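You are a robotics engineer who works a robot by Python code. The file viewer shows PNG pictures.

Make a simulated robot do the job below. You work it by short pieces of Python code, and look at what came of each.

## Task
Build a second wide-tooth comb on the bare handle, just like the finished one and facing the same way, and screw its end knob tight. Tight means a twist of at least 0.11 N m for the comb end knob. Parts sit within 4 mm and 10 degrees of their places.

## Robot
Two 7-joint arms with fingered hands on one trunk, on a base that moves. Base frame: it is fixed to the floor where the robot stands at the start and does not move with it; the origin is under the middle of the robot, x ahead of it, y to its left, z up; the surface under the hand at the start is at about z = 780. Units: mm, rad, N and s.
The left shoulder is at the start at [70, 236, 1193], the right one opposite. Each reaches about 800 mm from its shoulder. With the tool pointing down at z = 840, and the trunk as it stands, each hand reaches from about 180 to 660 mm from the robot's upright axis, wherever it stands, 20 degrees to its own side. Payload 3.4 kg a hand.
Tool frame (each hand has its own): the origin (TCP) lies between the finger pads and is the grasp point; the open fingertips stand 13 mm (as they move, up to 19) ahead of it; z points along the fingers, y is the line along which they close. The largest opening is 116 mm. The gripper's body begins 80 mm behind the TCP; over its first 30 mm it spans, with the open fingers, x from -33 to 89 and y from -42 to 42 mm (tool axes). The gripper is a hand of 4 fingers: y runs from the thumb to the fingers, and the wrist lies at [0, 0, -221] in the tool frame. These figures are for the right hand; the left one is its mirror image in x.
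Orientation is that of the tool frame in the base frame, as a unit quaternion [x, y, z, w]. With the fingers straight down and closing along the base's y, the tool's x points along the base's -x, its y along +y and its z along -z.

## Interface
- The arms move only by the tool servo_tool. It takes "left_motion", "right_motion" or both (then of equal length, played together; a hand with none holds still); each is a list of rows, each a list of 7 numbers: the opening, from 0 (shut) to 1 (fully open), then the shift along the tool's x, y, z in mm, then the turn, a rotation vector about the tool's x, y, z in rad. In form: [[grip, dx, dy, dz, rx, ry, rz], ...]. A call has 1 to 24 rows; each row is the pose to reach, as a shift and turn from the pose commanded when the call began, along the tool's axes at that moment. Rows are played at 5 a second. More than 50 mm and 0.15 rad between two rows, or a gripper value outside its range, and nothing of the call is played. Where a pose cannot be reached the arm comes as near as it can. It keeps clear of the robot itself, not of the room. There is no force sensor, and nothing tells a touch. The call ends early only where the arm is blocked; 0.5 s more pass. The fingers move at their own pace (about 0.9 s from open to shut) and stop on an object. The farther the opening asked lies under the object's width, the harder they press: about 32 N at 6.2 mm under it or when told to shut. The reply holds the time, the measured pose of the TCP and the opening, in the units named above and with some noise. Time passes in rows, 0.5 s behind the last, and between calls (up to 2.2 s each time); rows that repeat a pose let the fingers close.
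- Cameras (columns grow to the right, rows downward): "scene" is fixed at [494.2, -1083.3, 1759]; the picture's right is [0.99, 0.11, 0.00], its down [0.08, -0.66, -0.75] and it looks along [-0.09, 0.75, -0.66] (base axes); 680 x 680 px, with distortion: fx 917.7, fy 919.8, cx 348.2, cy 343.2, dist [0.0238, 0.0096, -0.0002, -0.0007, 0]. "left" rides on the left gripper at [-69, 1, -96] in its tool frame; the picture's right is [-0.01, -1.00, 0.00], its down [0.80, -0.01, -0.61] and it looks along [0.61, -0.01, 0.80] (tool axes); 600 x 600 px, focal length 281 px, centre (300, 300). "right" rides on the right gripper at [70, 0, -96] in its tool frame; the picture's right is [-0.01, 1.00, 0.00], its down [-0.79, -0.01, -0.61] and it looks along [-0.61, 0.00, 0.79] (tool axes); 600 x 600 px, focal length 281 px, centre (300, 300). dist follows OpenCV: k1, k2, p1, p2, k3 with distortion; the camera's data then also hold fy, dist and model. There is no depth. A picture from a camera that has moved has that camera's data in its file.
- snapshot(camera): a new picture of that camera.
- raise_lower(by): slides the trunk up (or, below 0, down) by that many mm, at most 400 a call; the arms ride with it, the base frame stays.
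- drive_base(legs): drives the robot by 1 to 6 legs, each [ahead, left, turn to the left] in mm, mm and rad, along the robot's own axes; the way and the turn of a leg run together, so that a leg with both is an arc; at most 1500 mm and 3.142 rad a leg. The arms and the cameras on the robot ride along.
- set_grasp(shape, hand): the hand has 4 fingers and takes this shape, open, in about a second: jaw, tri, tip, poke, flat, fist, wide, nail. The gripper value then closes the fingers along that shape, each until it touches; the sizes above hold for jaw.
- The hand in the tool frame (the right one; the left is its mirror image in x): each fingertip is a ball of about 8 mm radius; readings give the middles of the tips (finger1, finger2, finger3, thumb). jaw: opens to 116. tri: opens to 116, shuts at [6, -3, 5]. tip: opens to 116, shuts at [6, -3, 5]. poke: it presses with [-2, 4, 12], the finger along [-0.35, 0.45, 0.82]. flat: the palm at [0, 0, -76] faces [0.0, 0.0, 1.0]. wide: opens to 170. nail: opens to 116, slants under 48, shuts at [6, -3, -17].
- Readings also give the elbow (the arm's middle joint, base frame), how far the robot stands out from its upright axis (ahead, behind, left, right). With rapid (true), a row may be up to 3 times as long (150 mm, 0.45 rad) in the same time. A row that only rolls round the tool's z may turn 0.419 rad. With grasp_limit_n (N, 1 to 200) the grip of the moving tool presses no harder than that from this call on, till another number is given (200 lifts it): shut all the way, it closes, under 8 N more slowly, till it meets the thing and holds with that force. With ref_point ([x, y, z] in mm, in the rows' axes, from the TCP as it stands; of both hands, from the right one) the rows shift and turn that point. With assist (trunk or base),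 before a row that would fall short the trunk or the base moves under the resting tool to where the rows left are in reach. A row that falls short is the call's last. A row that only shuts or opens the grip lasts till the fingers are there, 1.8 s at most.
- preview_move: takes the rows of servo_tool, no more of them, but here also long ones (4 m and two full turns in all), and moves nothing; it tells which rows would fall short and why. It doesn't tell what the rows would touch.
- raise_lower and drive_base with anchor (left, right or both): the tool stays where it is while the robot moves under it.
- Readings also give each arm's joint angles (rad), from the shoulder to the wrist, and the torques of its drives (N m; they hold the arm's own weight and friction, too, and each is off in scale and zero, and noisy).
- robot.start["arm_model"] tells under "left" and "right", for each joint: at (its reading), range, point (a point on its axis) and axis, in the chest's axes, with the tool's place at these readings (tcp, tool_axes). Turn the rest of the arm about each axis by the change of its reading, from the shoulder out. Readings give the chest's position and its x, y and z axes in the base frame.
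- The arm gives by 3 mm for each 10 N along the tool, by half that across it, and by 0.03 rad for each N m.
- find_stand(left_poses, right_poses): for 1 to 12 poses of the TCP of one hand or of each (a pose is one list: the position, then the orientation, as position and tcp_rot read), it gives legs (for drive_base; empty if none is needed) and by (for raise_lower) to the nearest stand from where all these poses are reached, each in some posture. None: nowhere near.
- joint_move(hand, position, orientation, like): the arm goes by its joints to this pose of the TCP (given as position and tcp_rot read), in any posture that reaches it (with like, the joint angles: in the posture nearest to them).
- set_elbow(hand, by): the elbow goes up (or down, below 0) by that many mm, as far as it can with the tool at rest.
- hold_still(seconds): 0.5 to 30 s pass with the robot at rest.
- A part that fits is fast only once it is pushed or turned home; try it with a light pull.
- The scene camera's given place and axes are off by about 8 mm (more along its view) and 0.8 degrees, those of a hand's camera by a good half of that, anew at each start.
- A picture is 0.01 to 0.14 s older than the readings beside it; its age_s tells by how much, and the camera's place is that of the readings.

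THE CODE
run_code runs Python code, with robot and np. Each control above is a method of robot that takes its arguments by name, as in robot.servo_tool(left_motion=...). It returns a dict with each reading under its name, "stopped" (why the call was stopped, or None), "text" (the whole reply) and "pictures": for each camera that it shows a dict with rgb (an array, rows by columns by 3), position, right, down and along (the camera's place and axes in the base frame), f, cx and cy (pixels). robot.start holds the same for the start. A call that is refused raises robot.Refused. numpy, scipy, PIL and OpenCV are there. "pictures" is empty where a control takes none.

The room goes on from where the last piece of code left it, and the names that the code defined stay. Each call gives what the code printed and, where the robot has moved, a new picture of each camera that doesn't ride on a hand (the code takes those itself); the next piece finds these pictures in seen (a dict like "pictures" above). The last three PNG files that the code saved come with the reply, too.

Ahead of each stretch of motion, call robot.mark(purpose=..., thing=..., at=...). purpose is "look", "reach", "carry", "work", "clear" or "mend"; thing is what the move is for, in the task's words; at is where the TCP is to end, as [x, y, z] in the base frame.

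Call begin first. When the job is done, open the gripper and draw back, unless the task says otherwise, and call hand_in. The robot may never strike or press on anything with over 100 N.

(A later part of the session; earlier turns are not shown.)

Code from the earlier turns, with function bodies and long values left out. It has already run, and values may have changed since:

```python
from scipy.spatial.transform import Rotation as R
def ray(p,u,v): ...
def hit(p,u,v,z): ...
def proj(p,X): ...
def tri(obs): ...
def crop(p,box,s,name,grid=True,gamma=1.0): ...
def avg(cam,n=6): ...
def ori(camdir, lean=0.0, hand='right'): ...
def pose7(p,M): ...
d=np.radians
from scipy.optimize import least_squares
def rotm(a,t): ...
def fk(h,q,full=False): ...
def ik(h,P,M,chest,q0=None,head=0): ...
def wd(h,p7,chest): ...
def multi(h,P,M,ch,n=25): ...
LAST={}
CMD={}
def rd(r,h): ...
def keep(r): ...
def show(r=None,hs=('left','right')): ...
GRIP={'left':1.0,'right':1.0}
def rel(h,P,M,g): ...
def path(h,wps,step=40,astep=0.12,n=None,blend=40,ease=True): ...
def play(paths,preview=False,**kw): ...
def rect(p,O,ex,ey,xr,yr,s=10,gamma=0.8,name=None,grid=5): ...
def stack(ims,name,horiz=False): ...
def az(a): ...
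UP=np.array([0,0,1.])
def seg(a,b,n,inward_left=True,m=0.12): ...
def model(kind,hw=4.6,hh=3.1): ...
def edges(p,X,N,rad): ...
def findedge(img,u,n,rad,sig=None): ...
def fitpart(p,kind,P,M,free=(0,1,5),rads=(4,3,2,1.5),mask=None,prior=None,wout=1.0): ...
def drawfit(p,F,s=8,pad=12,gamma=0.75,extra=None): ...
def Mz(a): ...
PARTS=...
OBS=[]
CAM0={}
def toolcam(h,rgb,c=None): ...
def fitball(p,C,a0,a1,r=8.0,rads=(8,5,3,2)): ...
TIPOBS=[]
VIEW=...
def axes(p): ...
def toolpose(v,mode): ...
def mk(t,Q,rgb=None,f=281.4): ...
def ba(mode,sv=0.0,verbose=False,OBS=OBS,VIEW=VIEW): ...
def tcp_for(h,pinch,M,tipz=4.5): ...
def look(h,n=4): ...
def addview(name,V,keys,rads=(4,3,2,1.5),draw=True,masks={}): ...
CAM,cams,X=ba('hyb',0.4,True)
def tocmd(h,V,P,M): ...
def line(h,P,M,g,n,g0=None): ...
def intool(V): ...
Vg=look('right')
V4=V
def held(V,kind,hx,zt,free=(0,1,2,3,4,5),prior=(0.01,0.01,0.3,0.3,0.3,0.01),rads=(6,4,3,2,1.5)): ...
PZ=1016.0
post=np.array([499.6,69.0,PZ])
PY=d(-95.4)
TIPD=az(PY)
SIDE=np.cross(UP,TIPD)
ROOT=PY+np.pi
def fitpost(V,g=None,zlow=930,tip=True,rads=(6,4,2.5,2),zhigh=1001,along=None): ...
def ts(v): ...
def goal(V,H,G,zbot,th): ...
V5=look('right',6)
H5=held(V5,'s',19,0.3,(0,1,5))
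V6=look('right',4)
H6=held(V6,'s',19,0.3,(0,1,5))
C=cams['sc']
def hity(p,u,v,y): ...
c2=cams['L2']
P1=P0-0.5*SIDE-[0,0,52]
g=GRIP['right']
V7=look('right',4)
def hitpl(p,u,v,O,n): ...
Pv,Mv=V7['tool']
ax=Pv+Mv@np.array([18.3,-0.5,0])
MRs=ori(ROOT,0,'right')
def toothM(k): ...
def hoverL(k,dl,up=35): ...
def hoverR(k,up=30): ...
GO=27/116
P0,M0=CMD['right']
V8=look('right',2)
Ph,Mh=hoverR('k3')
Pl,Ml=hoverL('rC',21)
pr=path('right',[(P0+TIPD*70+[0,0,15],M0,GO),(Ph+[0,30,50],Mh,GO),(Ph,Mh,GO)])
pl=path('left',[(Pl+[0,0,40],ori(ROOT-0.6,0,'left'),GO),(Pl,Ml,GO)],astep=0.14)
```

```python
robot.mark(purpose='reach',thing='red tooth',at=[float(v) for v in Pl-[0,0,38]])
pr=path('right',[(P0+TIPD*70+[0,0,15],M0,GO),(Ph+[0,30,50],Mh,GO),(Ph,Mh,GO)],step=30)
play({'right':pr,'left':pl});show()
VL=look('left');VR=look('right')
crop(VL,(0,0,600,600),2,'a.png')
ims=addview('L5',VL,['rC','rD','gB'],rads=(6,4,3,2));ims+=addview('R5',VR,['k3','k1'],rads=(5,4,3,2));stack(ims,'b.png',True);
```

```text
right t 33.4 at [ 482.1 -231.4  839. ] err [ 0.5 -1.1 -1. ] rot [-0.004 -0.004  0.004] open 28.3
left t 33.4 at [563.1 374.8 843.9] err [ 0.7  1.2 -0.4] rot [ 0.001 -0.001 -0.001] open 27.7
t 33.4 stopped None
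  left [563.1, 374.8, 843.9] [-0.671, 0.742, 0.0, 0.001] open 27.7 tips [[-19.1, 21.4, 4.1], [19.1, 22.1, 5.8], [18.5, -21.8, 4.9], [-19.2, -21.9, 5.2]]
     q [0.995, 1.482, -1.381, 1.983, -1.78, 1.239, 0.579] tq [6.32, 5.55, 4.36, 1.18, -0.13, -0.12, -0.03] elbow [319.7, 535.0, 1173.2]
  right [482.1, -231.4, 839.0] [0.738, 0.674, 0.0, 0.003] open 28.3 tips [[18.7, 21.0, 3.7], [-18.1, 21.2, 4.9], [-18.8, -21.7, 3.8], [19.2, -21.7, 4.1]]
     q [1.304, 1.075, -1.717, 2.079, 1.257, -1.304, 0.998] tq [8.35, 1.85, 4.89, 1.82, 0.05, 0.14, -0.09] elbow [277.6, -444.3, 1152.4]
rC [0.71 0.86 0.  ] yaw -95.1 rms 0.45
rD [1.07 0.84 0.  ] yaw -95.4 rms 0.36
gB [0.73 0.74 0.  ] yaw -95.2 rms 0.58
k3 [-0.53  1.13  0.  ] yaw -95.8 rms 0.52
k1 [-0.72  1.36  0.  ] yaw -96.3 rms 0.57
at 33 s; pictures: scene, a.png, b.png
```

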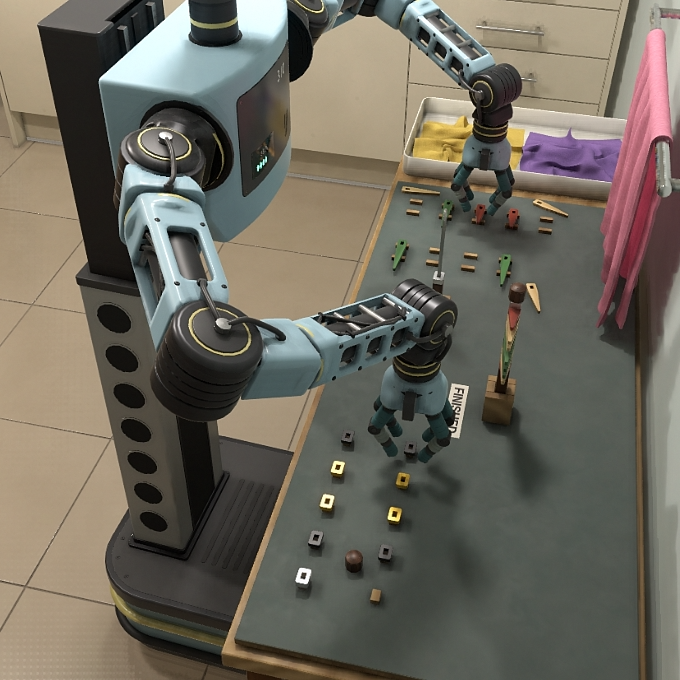

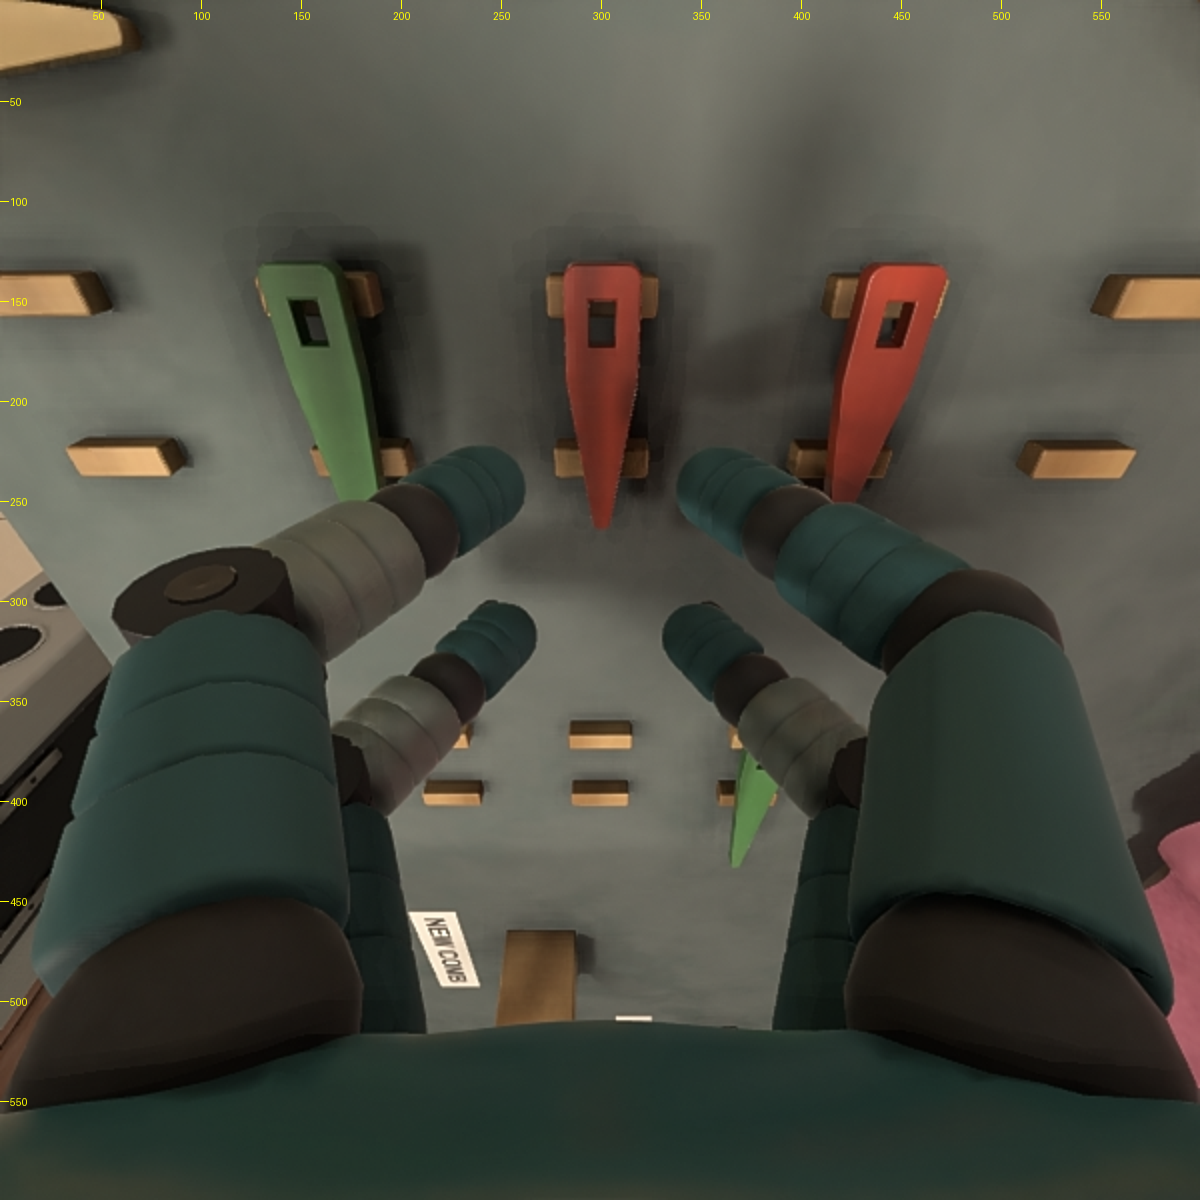

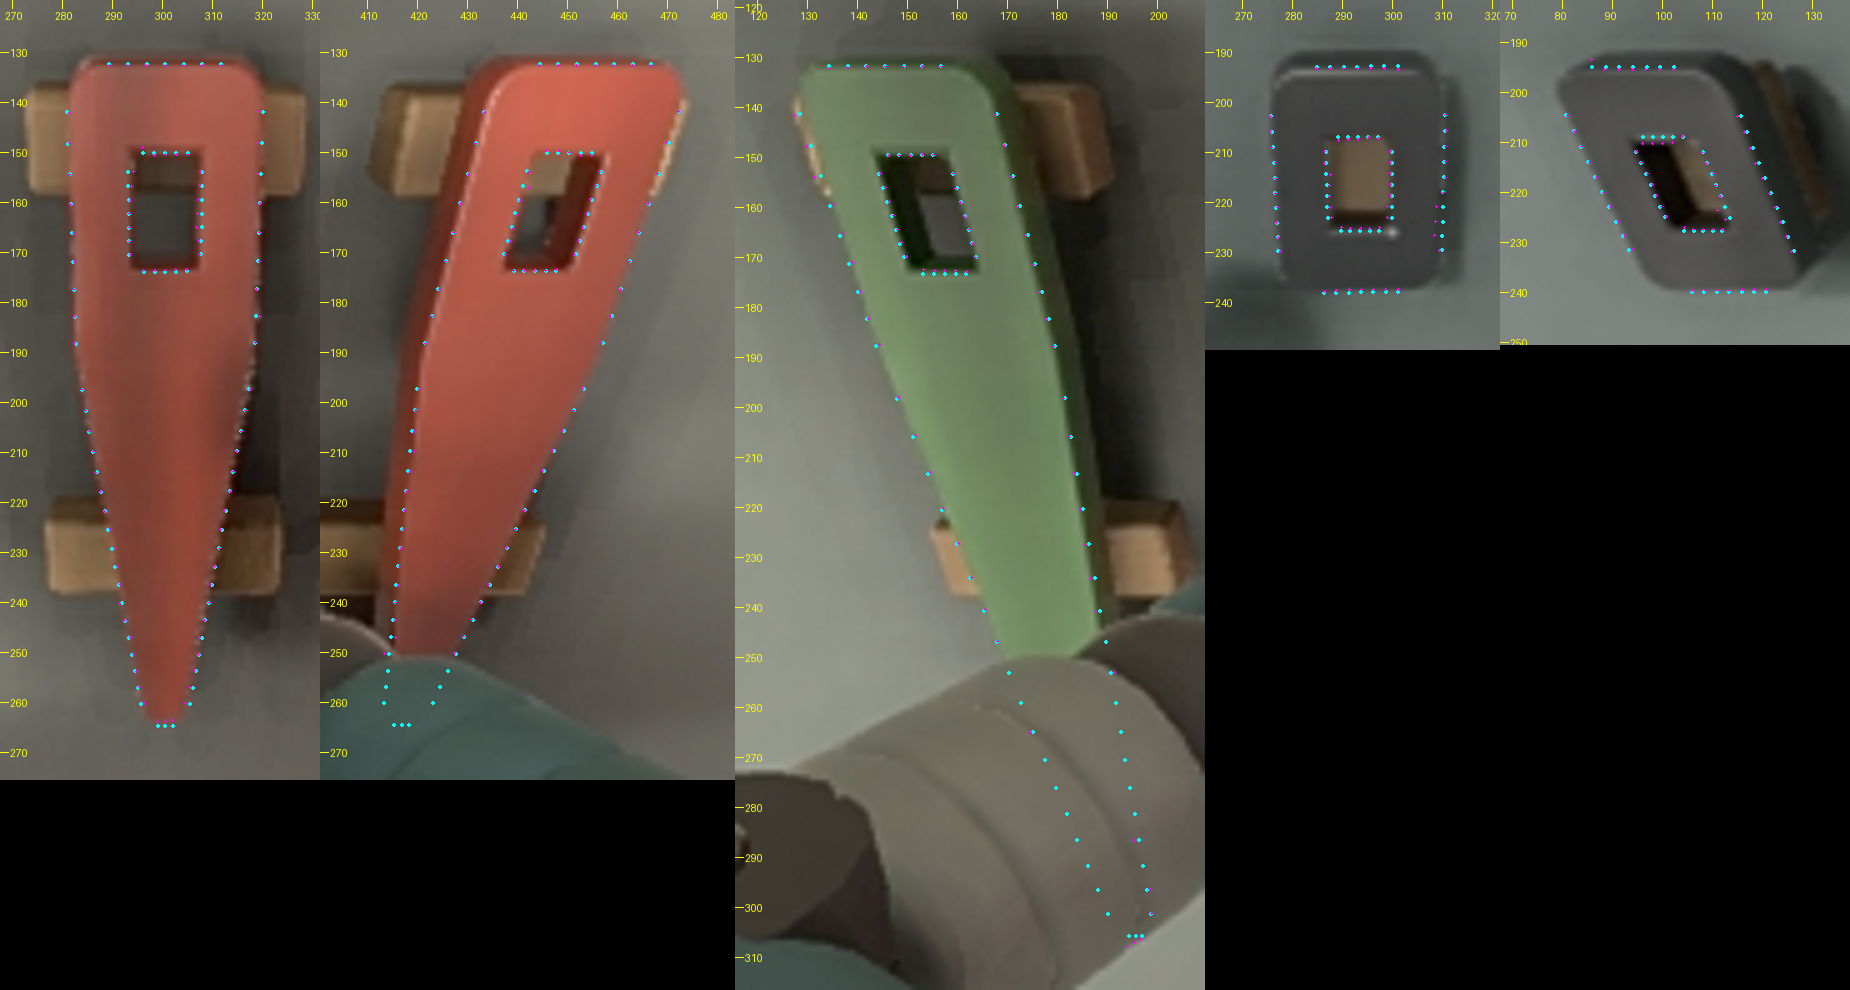

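```python
F=fitpart(Vg,'s',PARTS['w1'][1],Mz(d(-95.5)),rads=(7,5,3,2));OBS.append(('Rg','w1',F['uv']))
F=fitpart(Vg,'s',PARTS['k4'][1],Mz(d(-95.5)),rads=(7,5,3,2));OBS.append(('Rg','k4',F['uv']))
VIEW.pop('R4')
pt=toolcam('left',VL['rgb'])
for C_ in np.array(LAST['left_fingertips']):
    u=proj(pt,C_)[0];F=fitball(pt,C_,*((-35,100) if u[0]<300 else (80,215)));TIPOBS.append(('left',C_,F['uv']))
CAM,cams,X=ba('hyb',0.7,True)
for k in X: PARTS[k]=(PARTS[k][0],X[k].copy(),PARTS[k][2])
```

```text
hyb 0.7 cost 30.7 [ 2.49  0.28  5.25 -0.77  0.16 -0.21  0.55  1.73 -0.83  1.14 -0.14  0.83  3.52  0.37 -0.8  -0.08 -1.   -6.26]
sd [0.34 0.31 0.3  0.69 0.55 0.46 0.37 0.33 0.34 0.69 0.52 0.45 2.61 1.3  3.51 0.54 0.55 0.57]
[[ 0.713  0.299 -0.535  0.107 -0.277 -0.023]
 [ 0.097 -0.214  0.453 -0.097 -0.108  0.077]
 [ 0.099 -0.045  0.64  -0.109  0.092  0.012]
 [-0.133  0.135 -0.881 -0.189  0.1    0.105]
 [ 0.231  0.159  0.355  0.123 -0.004  0.132]
 [-0.275  0.291  0.517  0.085  0.163  0.158]
 [-0.251  0.637 -1.198 -0.079 -0.118 -0.302]
 [-0.507 -0.502  0.665  0.053  0.178  0.199]
 [-0.454 -0.24  -0.017 -0.025  0.142 -0.053]
 [ 0.515 -0.518 -0.271 -0.08  -0.119  0.137]]
gB [505.  419.9 804.9]
gF [429.2 276.7 804.9]
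gG [614.2 258.7 804.9]
k1 [ 394.  -202.5  804.9]
k2 [ 376.7 -382.   804.9]
k3 [ 483.4 -211.   804.9]
k4 [ 466.5 -390.6  804.9]
rC [566.7 414.  804.9]
rD [628.4 408.3 804.9]
w1 [ 371.1 -441.8  808.1]
w2 [ 460.9 -450.4  808.1]
wA [423.3 471.5 797.2]
wE [678.3 460.5 797.2]
wH [659.2 191.2 797.2]
wI [488.5   1.6 797.2]
y1 [ 388.2 -262.4  805.2]
y2 [ 382.4 -322.2  805.2]
y3 [ 477.8 -270.9  805.2]
y4 [ 472.2 -330.8  805.2]
tips [[0.0, -0.7], [0.4, -0.4], [0.2, -0.4], [-0.3, -0.3], [0.4, -1.1], [0.7, -0.7], [0.2, -0.4], [-0.3, -0.2], [0.5, 2.0], [0.8, 2.6], [-1.4, 2.2], [-1.6, 0.2], [0.3, 1.2], [-0.6, -0.6], [-0.0, -0.6], [-0.4, -1.4], [-0.1, 0.4], [-0.3, -0.5], [0.2, -0.7], [-0.1, -1.6], [3.5, 0.1], [0.1, 1.3], [0.6, 1.4], [-2.4, 1.5], [0.7, -0.5], [0.3, 0.0], [-0.3, 0.7], [1.1, -1.5]]
at 33 s; pictures: none, as the robot has not moved
```

```python
def look(h,n=4):
    p=avg(h,n);P,M=rd(LAST,h);Mc=axes(p)@CAM0[h][1].T;Pc=p['position']-Mc@CAM0[h][0]
    P=0.6*P+0.4*Pc;M=R.from_matrix([M,Mc]).mean().as_matrix()
    q=mk(P+M@CAM[h][0],M@CAM[h][1],p['rgb']);q['tool']=(P,M);q['raw']=p;q['rd']={k:v for k,v in LAST.items() if k.startswith(h)};q['h']=h
    return q
TH={'k':5.5,'y':6.,'W':9.,'t':6.}
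def thick(k): return 9. if k in('w1','w2') else (5.5 if k[0]=='k' else 6.)
def griprows(h,k,dl=0,dz=0,gopen=None,n=4,V=None):
    V=V or look(h);kind,P,yaw=PARTS[k];F=fitpart(V,kind,P,Mz(d(yaw)),rads=(5,4,3,2))
    print(k,'seen',(F['P']-P).round(1),'yaw %.1f rms %.2f'%(F['yaw'],F['rms']))
    if k[0]=='k': F['yaw']=-95.5
    a=d(F['yaw']);M=ori(a+np.pi,0,h)
    Pc,Mc=tocmd(h,V,tcp_for(h,F['P']+az(a)*dl+[0,0,dz-thick(k)/2],M,4.2),M)
    g=GRIP[h] if gopen is None else gopen
    return line(h,Pc,Mc,g,n)+[(Pc,Mc,g),(Pc,Mc,6/116)],F,V
rl,Fl,_=griprows('left','rC',21);rr,Fr,_=griprows('right','k3')
play({'left':rl,'right':rr},grasp_limit_n=12);show()
VL=look('left');VR=look('right')
HL=held(VL,'r',40,1.2,(0,1,2,3,4,5));HR=held(VR,'s',19,1.4,(0,1,5))
for H in (HL,HR):print(H['P'],H['M'][:,0],H['M'][:,2],H['rms'])
stack([drawfit(intool(VL),HL,6,pad=40),drawfit(intool(VR),HR,6,pad=40)],'a.png',True);
```

```text
rC seen [0.3 0.5 0. ] yaw -95.1 rms 0.46
k3 seen [0.1 0.5 0. ] yaw -95.9 rms 0.51
left t 36.8 at [563.9 375.8 804.7] err [ 1.   2.6 -1.7] rot [-0.002 -0.001 -0.005] open 11.9
right t 36.8 at [ 481.4 -228.8  807. ] err [ 1.  -0.5 -0.7] rot [-0.003 -0.004  0.01 ] open 11.1
t 36.8 stopped None
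  left [563.9, 375.8, 804.7] [-0.674, 0.739, -0.001, -0.001] open 11.9 tips [[-18.8, 12.0, 3.2], [18.4, 6.7, 0.8], [19.3, -4.5, 1.4], [-18.9, -12.4, 2.5]]
     q [0.932, 1.422, -1.417, 1.908, -1.833, 1.152, 0.59] tq [6.49, 6.15, 4.59, 1.26, -0.04, -0.2, -0.11] elbow [330.5, 523.2, 1158.2]
  right [481.4, -228.8, 807.0] [0.738, 0.675, 0.0, -0.001] open 11.1 tips [[19.2, 13.6, 3.8], [-18.4, 4.7, 0.8], [-18.6, -6.2, 0.5], [18.9, -12.1, 4.0]]
     q [1.237, 1.038, -1.742, 2.018, 1.204, -1.237, 0.998] tq [8.58, 1.95, 4.14, 1.98, 0.03, 0.15, -0.06] elbow [279.5, -437.7, 1138.5]
[-41.2    -0.073   1.593] [ 1.    -0.009 -0.011] [-0.011  0.01  -1.   ] 0.5042808767325787
[18.29   0.823  1.4  ] [-1.    -0.015  0.   ] [ 0.  0. -1.] 0.5296029378897236
at 37 s; pictures: scene, a.png
```

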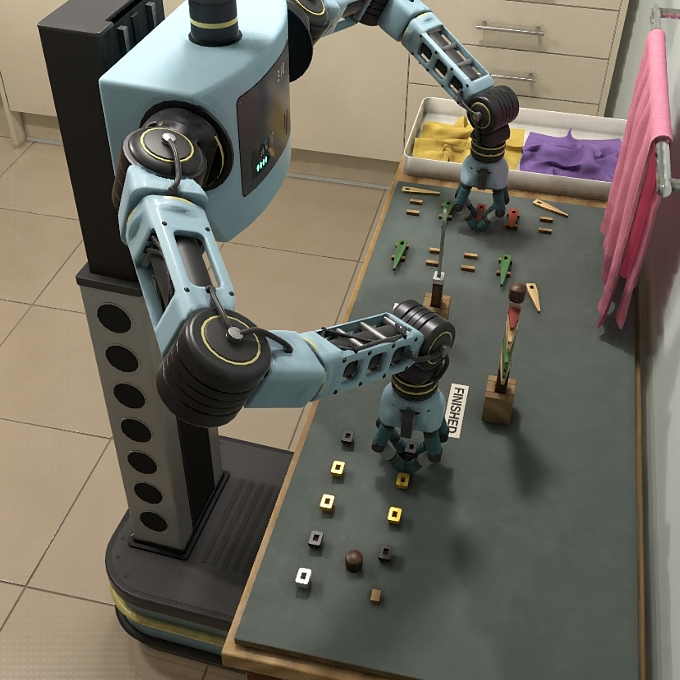

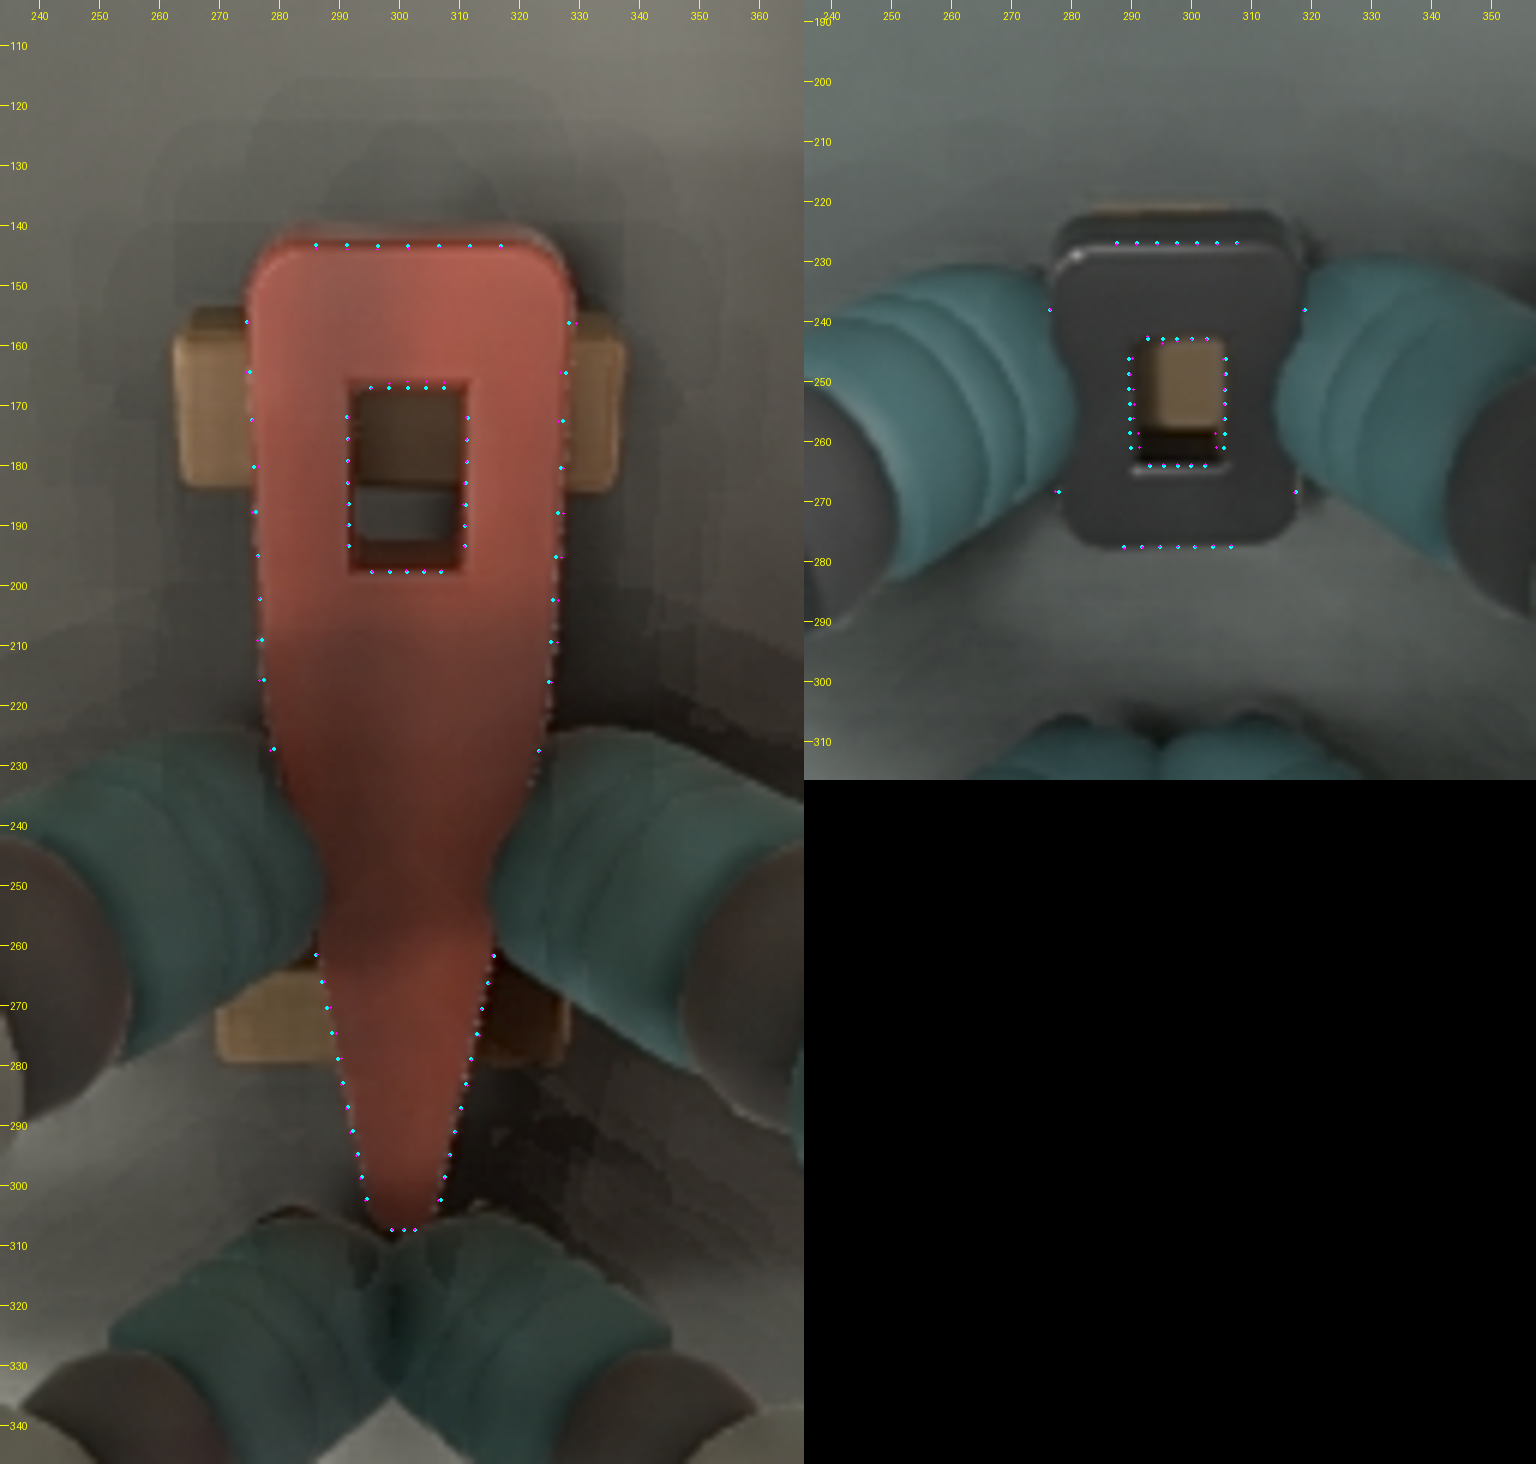

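```python
ERR={'left':np.array([0,0,-1.5]),'right':np.array([-2.5,0.2,-2.])}
def over(h,H,zbot,th,off=np.zeros(3)):
    Mt=Mz(PY)@H['M'].T
    return np.array([post[0],post[1],zbot+th])+off-Mt@H['P']-ERR[h],Mt
def lift(h,zs=(6,22)):
    P0,M0=CMD[h];return [(P0+[0,0,z],M0,GRIP[h]) for z in zs]
def after(h,rows,wps,**kw):
    c,g=CMD[h],GRIP[h];CMD[h]=(rows[-1][0],rows[-1][1]);GRIP[h]=rows[-1][2]
    o=path(h,wps,**kw);CMD[h]=c;GRIP[h]=g;return rows+o
def carryL(H,gap=7):
    Pt,Mt=over('left',H,PZ+gap,6);P0,M0=CMD['left'];g=GRIP['left']
    dirn=(P0-Pt)*[1,1,0];L=np.linalg.norm(dirn);dirn/=L
    a=Pt+dirn*min(130,L-10)+[0,0,22]
    return after('left',lift('left'),[(P0+[0,0,70],M0,g),(a,Mt,g),(Pt+dirn*12+[0,0,20],Mt,g),(Pt,Mt,g)],blend=35),Pt
pl,Pt=carryL(HL)
robot.mark(purpose='carry',thing='red tooth',at=[float(Pt[0]),float(Pt[1]),912.])
print(np.array([x[0] for x in pl]).round(0))
play({'left':pl},preview=True)
play({'left':pl});show(hs=['left'])
VL=look('left',6);HL=held(VL,'r',41,1.6,(0,1,2,3,4,5));print(HL['P'],HL['M'][:,0],HL['M'][:,2],HL['rms'])
print(proj(VL,post),HL['uv'])
crop(VL,(250,80,350,320),6,'a.png',gamma=.7);
```

```text
[[ 563.  373.  812.]
 [ 563.  373.  828.]
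 [ 563.  373.  849.]
 [ 561.  364.  880.]
 [ 556.  336.  906.]
 [ 550.  307.  930.]
 [ 544.  278.  954.]
 [ 539.  250.  977.]
 [ 533.  221. 1001.]
 [ 527.  192. 1024.]
 [ 521.  162. 1045.]
 [ 515.  128. 1053.]
 [ 508.   91. 1053.]
 [ 499.   49. 1050.]
 [ 496.   34. 1041.]
 [ 495.   28. 1032.]]
every row is in reach
left fingertips at the last pose, as now bent (base frame): [[486.0, 49.0, 1029.0], [488.0, 11.0, 1031.0], [498.0, 10.0, 1030.0], [509.0, 47.0, 1029.0]]
left t 41.2 at [ 496.6   31.1 1031.1] err [ 1.3  3.1 -0.5] rot [ 0.003 -0.004 -0.005] open 11.3
t 41.2 stopped None
  left [496.6, 31.1, 1031.1] [-0.668, 0.744, 0.007, 0.003] open 11.3 tips [[-19.0, 10.7, 2.8], [18.4, 6.7, 0.8], [19.3, -4.5, 1.4], [-19.5, -11.8, 4.0]]
     q [1.599, 0.468, -1.41, 2.005, -1.47, 1.73, 1.59] tq [11.41, 0.9, 5.33, 0.18, -0.13, -0.03, -0.1] elbow [504.7, 329.7, 1207.8]
[-41.981  -1.121   2.316] [ 1.    -0.008 -0.022] [-0.022 -0.002 -1.   ] 0.3369947218572694
[[299.793 183.674]] [304.73  179.829]
at 41 s; pictures: scene, a.png
```

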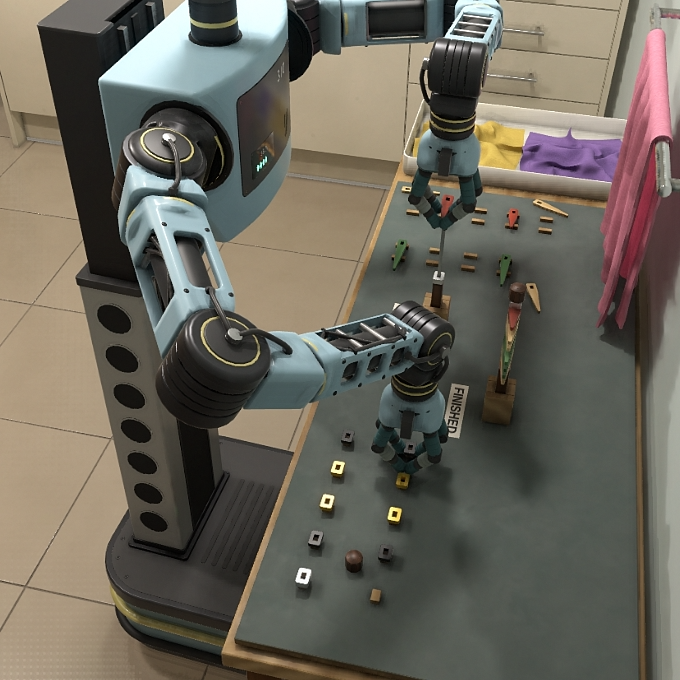

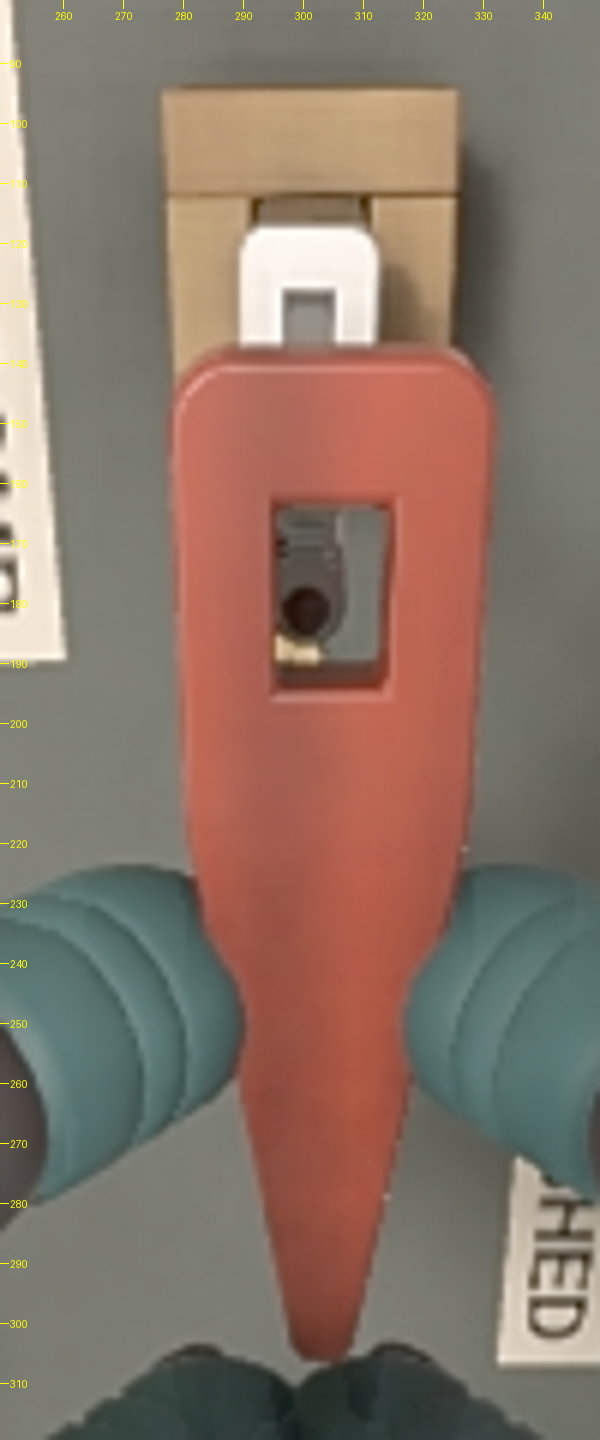

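```python
def fittip(V,uv,r=1.35,rads=(2,1.5,1.5)):
    g=hit(V,*uv,PZ);img=np.sqrt(V['rgb'].astype(float)*255);a=np.linspace(0,2*np.pi,20,endpoint=False);N=np.stack([np.cos(a),np.sin(a),0*a],1);x=np.array([0,0,r])
    Wf=lambda x:g+[x[0],x[1],0]+x[2]*N
    for rad in rads:
        u=proj(V,Wf(x));n=u-u.mean(0);n/=np.linalg.norm(n,axis=1)[:,None];off,st=findedge(img,u,n,rad);e=u+off[:,None]*n;w=np.clip(st/8,0,1)
        x=least_squares(lambda x:np.r_[w*np.sum((proj(V,Wf(x))-e)*n,1),(x[2]-r)*3,x[:2]*.05],x,loss='soft_l1',f_scale=.4).x
    P=g+[x[0],x[1],0];return dict(P=P,uv=proj(V,P)[0],r=x[2],u=proj(V,Wf(x)),e=e,w=w)
def offs(V,H,G): return ts(V['tool'][0]+V['tool'][1]@H['P']-G['P'])
G=fittip(VL,(300.6,180.8));print(G['P'],G['uv'],G['r'],offs(VL,HL,G))
Pg,Mg=goal(VL,HL,G,PZ+2,6);print(Pg-VL['tool'][0],R.from_matrix(Mg@VL['tool'][1].T).as_rotvec())
Pc,Mc=tocmd('left',VL,Pg,Mg)
play({'left':line('left',Pc,Mc,GRIP['left'],2)})
VL2=look('left',6);HL2=held(VL2,'r',42,2,(0,1,2,3,4,5));print(HL2['P'],HL2['M'][:,0],HL2['M'][:,2],HL2['rms'])
G2=fittip(VL2,proj(VL2,G['P'])[0],rads=(3,2,1.5));print(G2['P'],G2['uv'],offs(VL2,HL2,G2))
stack([drawfit(VL,G,12,pad=22),drawfit(VL2,G2,12,pad=22)],'a.png',True);
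```

```text
[ 499.933   69.747 1016.   ] [300.512 181.428] 1.3686886183348999 [-3.82  1.37 13.45]
[-1.582 -3.709 -5.843] [ 0.008 -0.009  0.004]
left t 42.1 at [ 493.8   26.1 1025.1] err [ 0.1  1.8 -0.7] rot [-0.005  0.001 -0.   ] open 11.3
[-41.936  -1.204   2.483] [ 1.    -0.007 -0.026] [-0.026 -0.053 -0.998] 0.4247588205731422
[ 499.205   69.003 1016.   ] [305.69  171.411] [ 0.94 -0.32  7.18]
at 42 s; pictures: scene, a.png
```

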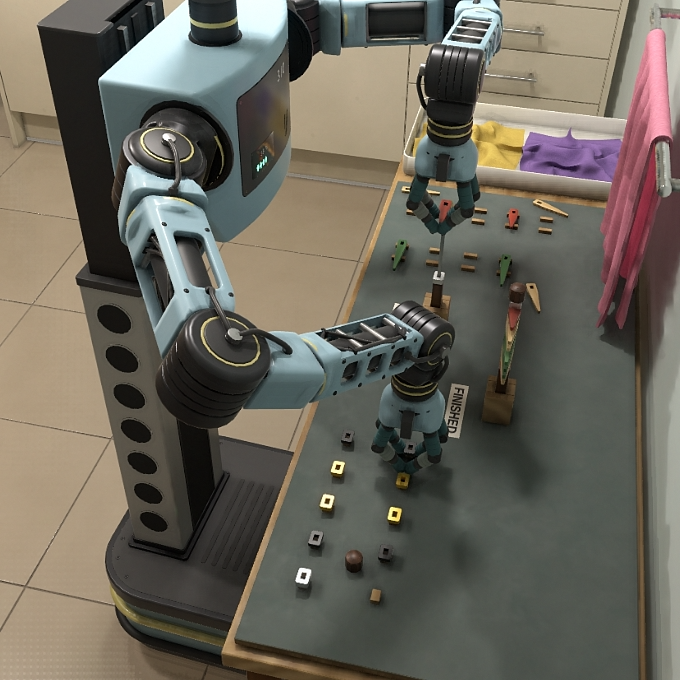

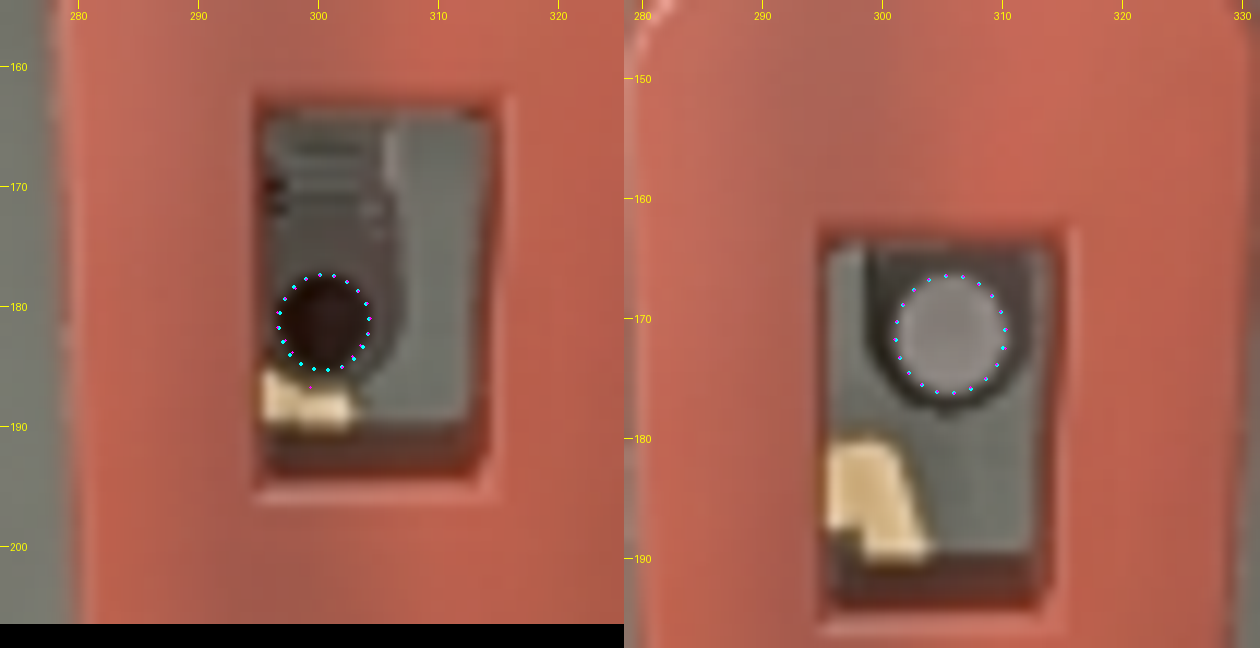

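```python
P0,M0=CMD['left'];P1=P0-0.8*TIPD+0.3*SIDE;g=GRIP['left']
play({'left':[(P1-[0,0,z],M0,g) for z in (2,6,12,18,26,34)]})
VL3=look('left',4);HL3=held(VL3,'r',42,2,(0,1,2,4,5));print(HL3['P'],HL3['M'][:,0],HL3['rms'])
# stand top, from the pictures so far
print(tri([(V4,278.8,160.3),(V7,267,215.3),(cams['L0'],190,74),(cams['sc'],420.8,309.3)]))
print(tri([(V4,322.5,160),(V7,322.3,215),(cams['L0'],185,20.5),(cams['sc'],446.5,312.5)]))
print(tri([(V4,276,99),(VL,276.7,94.3),(cams['L0'],145.5,68),(cams['sc'],425.5,292)]))
print(tri([(V4,324.3,98.5),(VL,326,94),(cams['L0'],136,15.3),(cams['sc'],450.3,295.3)]))
crop(VL3,(250,90,350,320),6,'a.png',gamma=.7);
```

```text
left t 43.7 at [495.1  26.3 992.2] err [1.  1.2 0.4] rot [-0.003  0.002 -0.   ] open 11.3
[-42.879  -1.117   1.571] [ 1.    -0.009 -0.022] 0.5215341287377374
(array([477.204,  48.293, 841.126]), [array([ 0.6, -0.6]), array([0.7, 0.5]), array([0.3, 1.1]), array([-0.1, -0.1])])
(array([517.737,  44.242, 842.196]), [array([ 0.6, -0.3]), array([0.6, 0.7]), array([-0.4,  1. ]), array([-0.2,  0.2])])
(array([481.936,  94.587, 840.029]), [array([ 0.9, -0.6]), array([-0.4,  0.8]), array([-0.1,  0.8]), array([0.1, 0.1])])
(array([521.794,  90.835, 840.71 ]), [array([ 0.5, -0.6]), array([-0.4,  1. ]), array([-0.4, -0.1]), array([-0.1,  0.1])])
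at 44 s; pictures: scene, a.png
```

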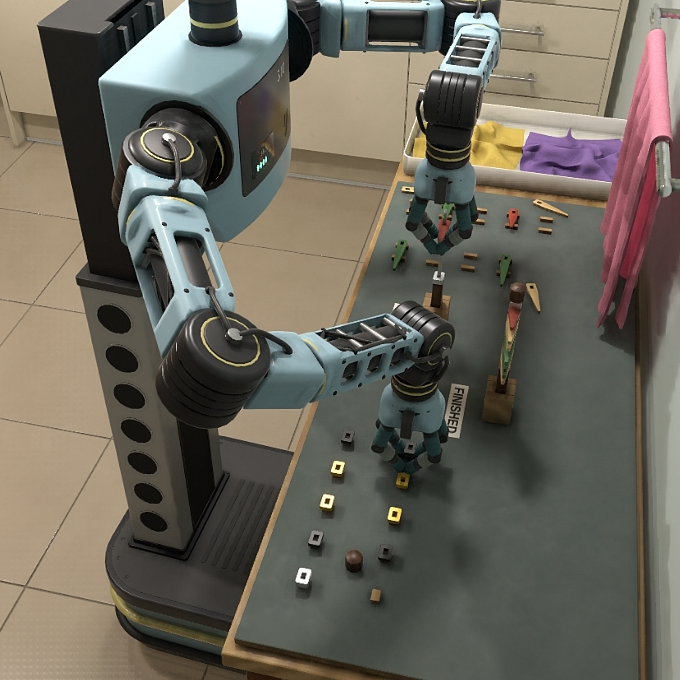

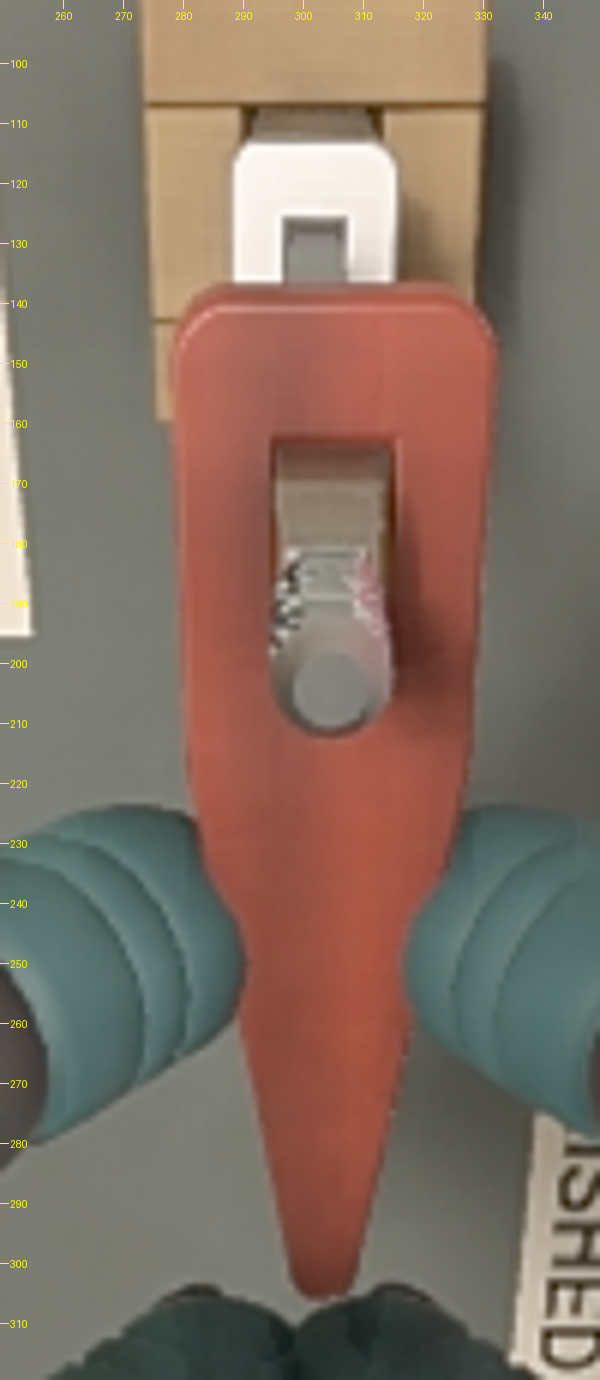

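```python
STAND=np.array([499.7,69.5,841.])
def fitstand(V,rads=(4,3,2),tmax=5):
    img=np.sqrt(V['rgb'].astype(float)*255)
    m=np.vstack([seg((-23.2,20.2),(-23.2,-20.2),12),seg((-22,-20.2),(tmax,-20.2),10,m=.03),seg((tmax,20.2),(-22,20.2),10,m=.03)])
    pts=m[:,:1]*TIPD+m[:,1:2]*SIDE;nr=m[:,2:3]*TIPD+m[:,3:4]*SIDE;x=np.zeros(2);Wf=lambda x:STAND+x[0]*TIPD+x[1]*SIDE+pts
    for rad in rads:
        W=Wf(x);u=proj(V,W);t=proj(V,W+0.2*np.cross(UP,nr))-u;t/=np.linalg.norm(t,axis=1)[:,None];n=np.stack([t[:,1],-t[:,0]],1)
        off,st=findedge(img,u,n,rad);e=u+off[:,None]*n;w=np.clip(st/10,0,1)
        x=least_squares(lambda x:w*np.sum((proj(V,Wf(x))-e)*n,1),x,loss='soft_l1',f_scale=.4).x
    return dict(P=STAND+x[0]*TIPD+x[1]*SIDE,u=proj(V,Wf(x)),e=e,w=w)
for V_,H_ in ((VL,HL),(VL2,HL2),(VL3,HL3),(V5,H5),(V6,H6),(V7,H6)):
    S_=fitstand(V_);print(S_['P'].round(1),offs(V_,H_,S_))
o=offs(VL3,HL3,fitstand(VL3))
P0,M0=CMD['left'];P1=P0-o[0]*TIPD*0.7-o[1]*SIDE*0.7-[0,0,VL3['tool'][0][2]-915.5]
play({'left':line('left',P1,M0,g,7)})
VL4=look('left',4);HL4=held(VL4,'r',42,2,(0,1,2,4,5));print(HL4['P'],HL4['M'][:,0],HL4['rms'],offs(VL4,HL4,fitstand(VL4)))
crop(VL4,(200,30,400,530),2.5,'a.png',gamma=.7);crop(avg('scene'),(400,170,490,340),7,'b.png',gamma=.7);
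```

```text
[500.1  69.9 841. ] [ -3.65   1.25 188.45]
[499.1  68.8 841. ] [  0.74  -0.2  182.18]
[499.8  70.4 841. ] [  0.93   0.5  149.87]
[499.   68.3 841. ] [ -0.4    0.95 189.08]
[499.7  69.  841. ] [ -1.45   1.36 157.29]
[499.6  69.6 841. ] [ -0.45   1.86 105.9 ]
left t 45.4 at [494.6  27.7 915. ] err [ 0.8  1.9 -0.6] rot [-0.003  0.002 -0.   ] open 10.8
[-43.063  -0.938   1.579] [ 1.     0.006 -0.007] 0.6332494919046578 [-0.89 -0.22 73.14]
at 45 s; pictures: scene, a.png, b.png
```

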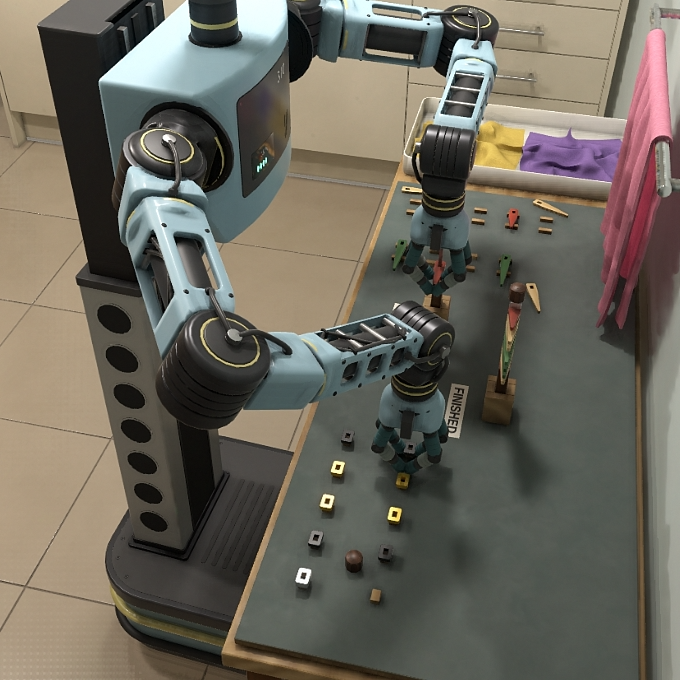

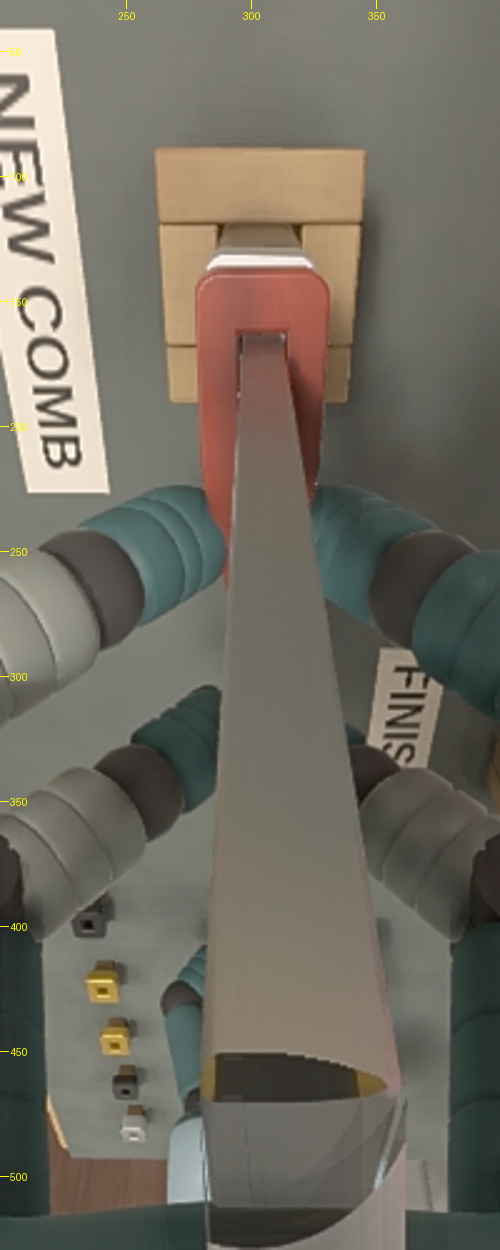

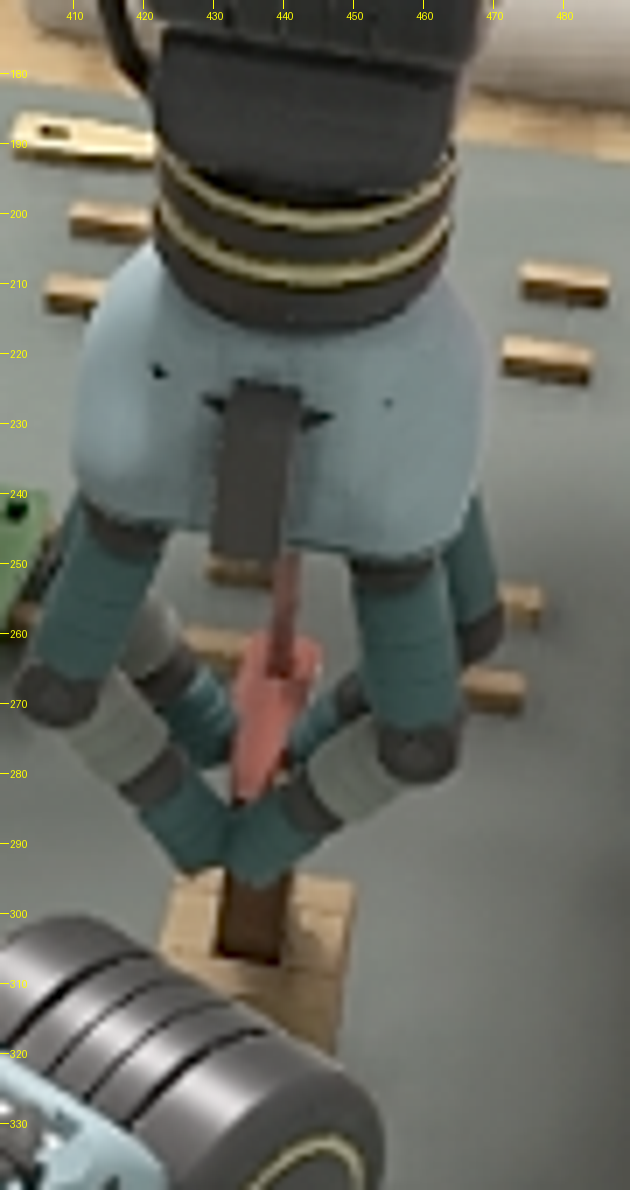

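```python
P0,M0=CMD['left']
robot.mark(purpose='clear',thing='red tooth',at=[float(v) for v in P0+[60,0,110]])
play({'left':[(P0,M0,GO)]})
VL5=look('left',4)
stack([crop(VL4,(240,100,360,330),5,None,gamma=.7),crop(VL5,(240,100,360,330),5,None,gamma=.7)],'a.png',True);crop(avg('scene'),(400,230,490,340),8,'b.png',gamma=.7)
for z in (913,900):
    F=fitpart(VL5,'r',[499.6,69.3,z],Mz(PY),free=(0,1,2,4,5),rads=(8,5,3,2),mask=lambda m:(m[:,4]==0)&(m[:,0]<22));print(F['P'],F['M'][:,0],F['rms'])
```

```text
left t 46.8 at [494.8  27.8 915.1] err [ 1.   2.  -0.5] rot [-0.003  0.002 -0.   ] open 27.0
[498.808  68.832 899.737] [-0.082 -0.984 -0.161] 0.4062234039168434
[498.949  70.399 900.081] [-0.08  -0.996 -0.044] 0.38978586318641684
at 47 s; pictures: scene, a.png, b.png
```

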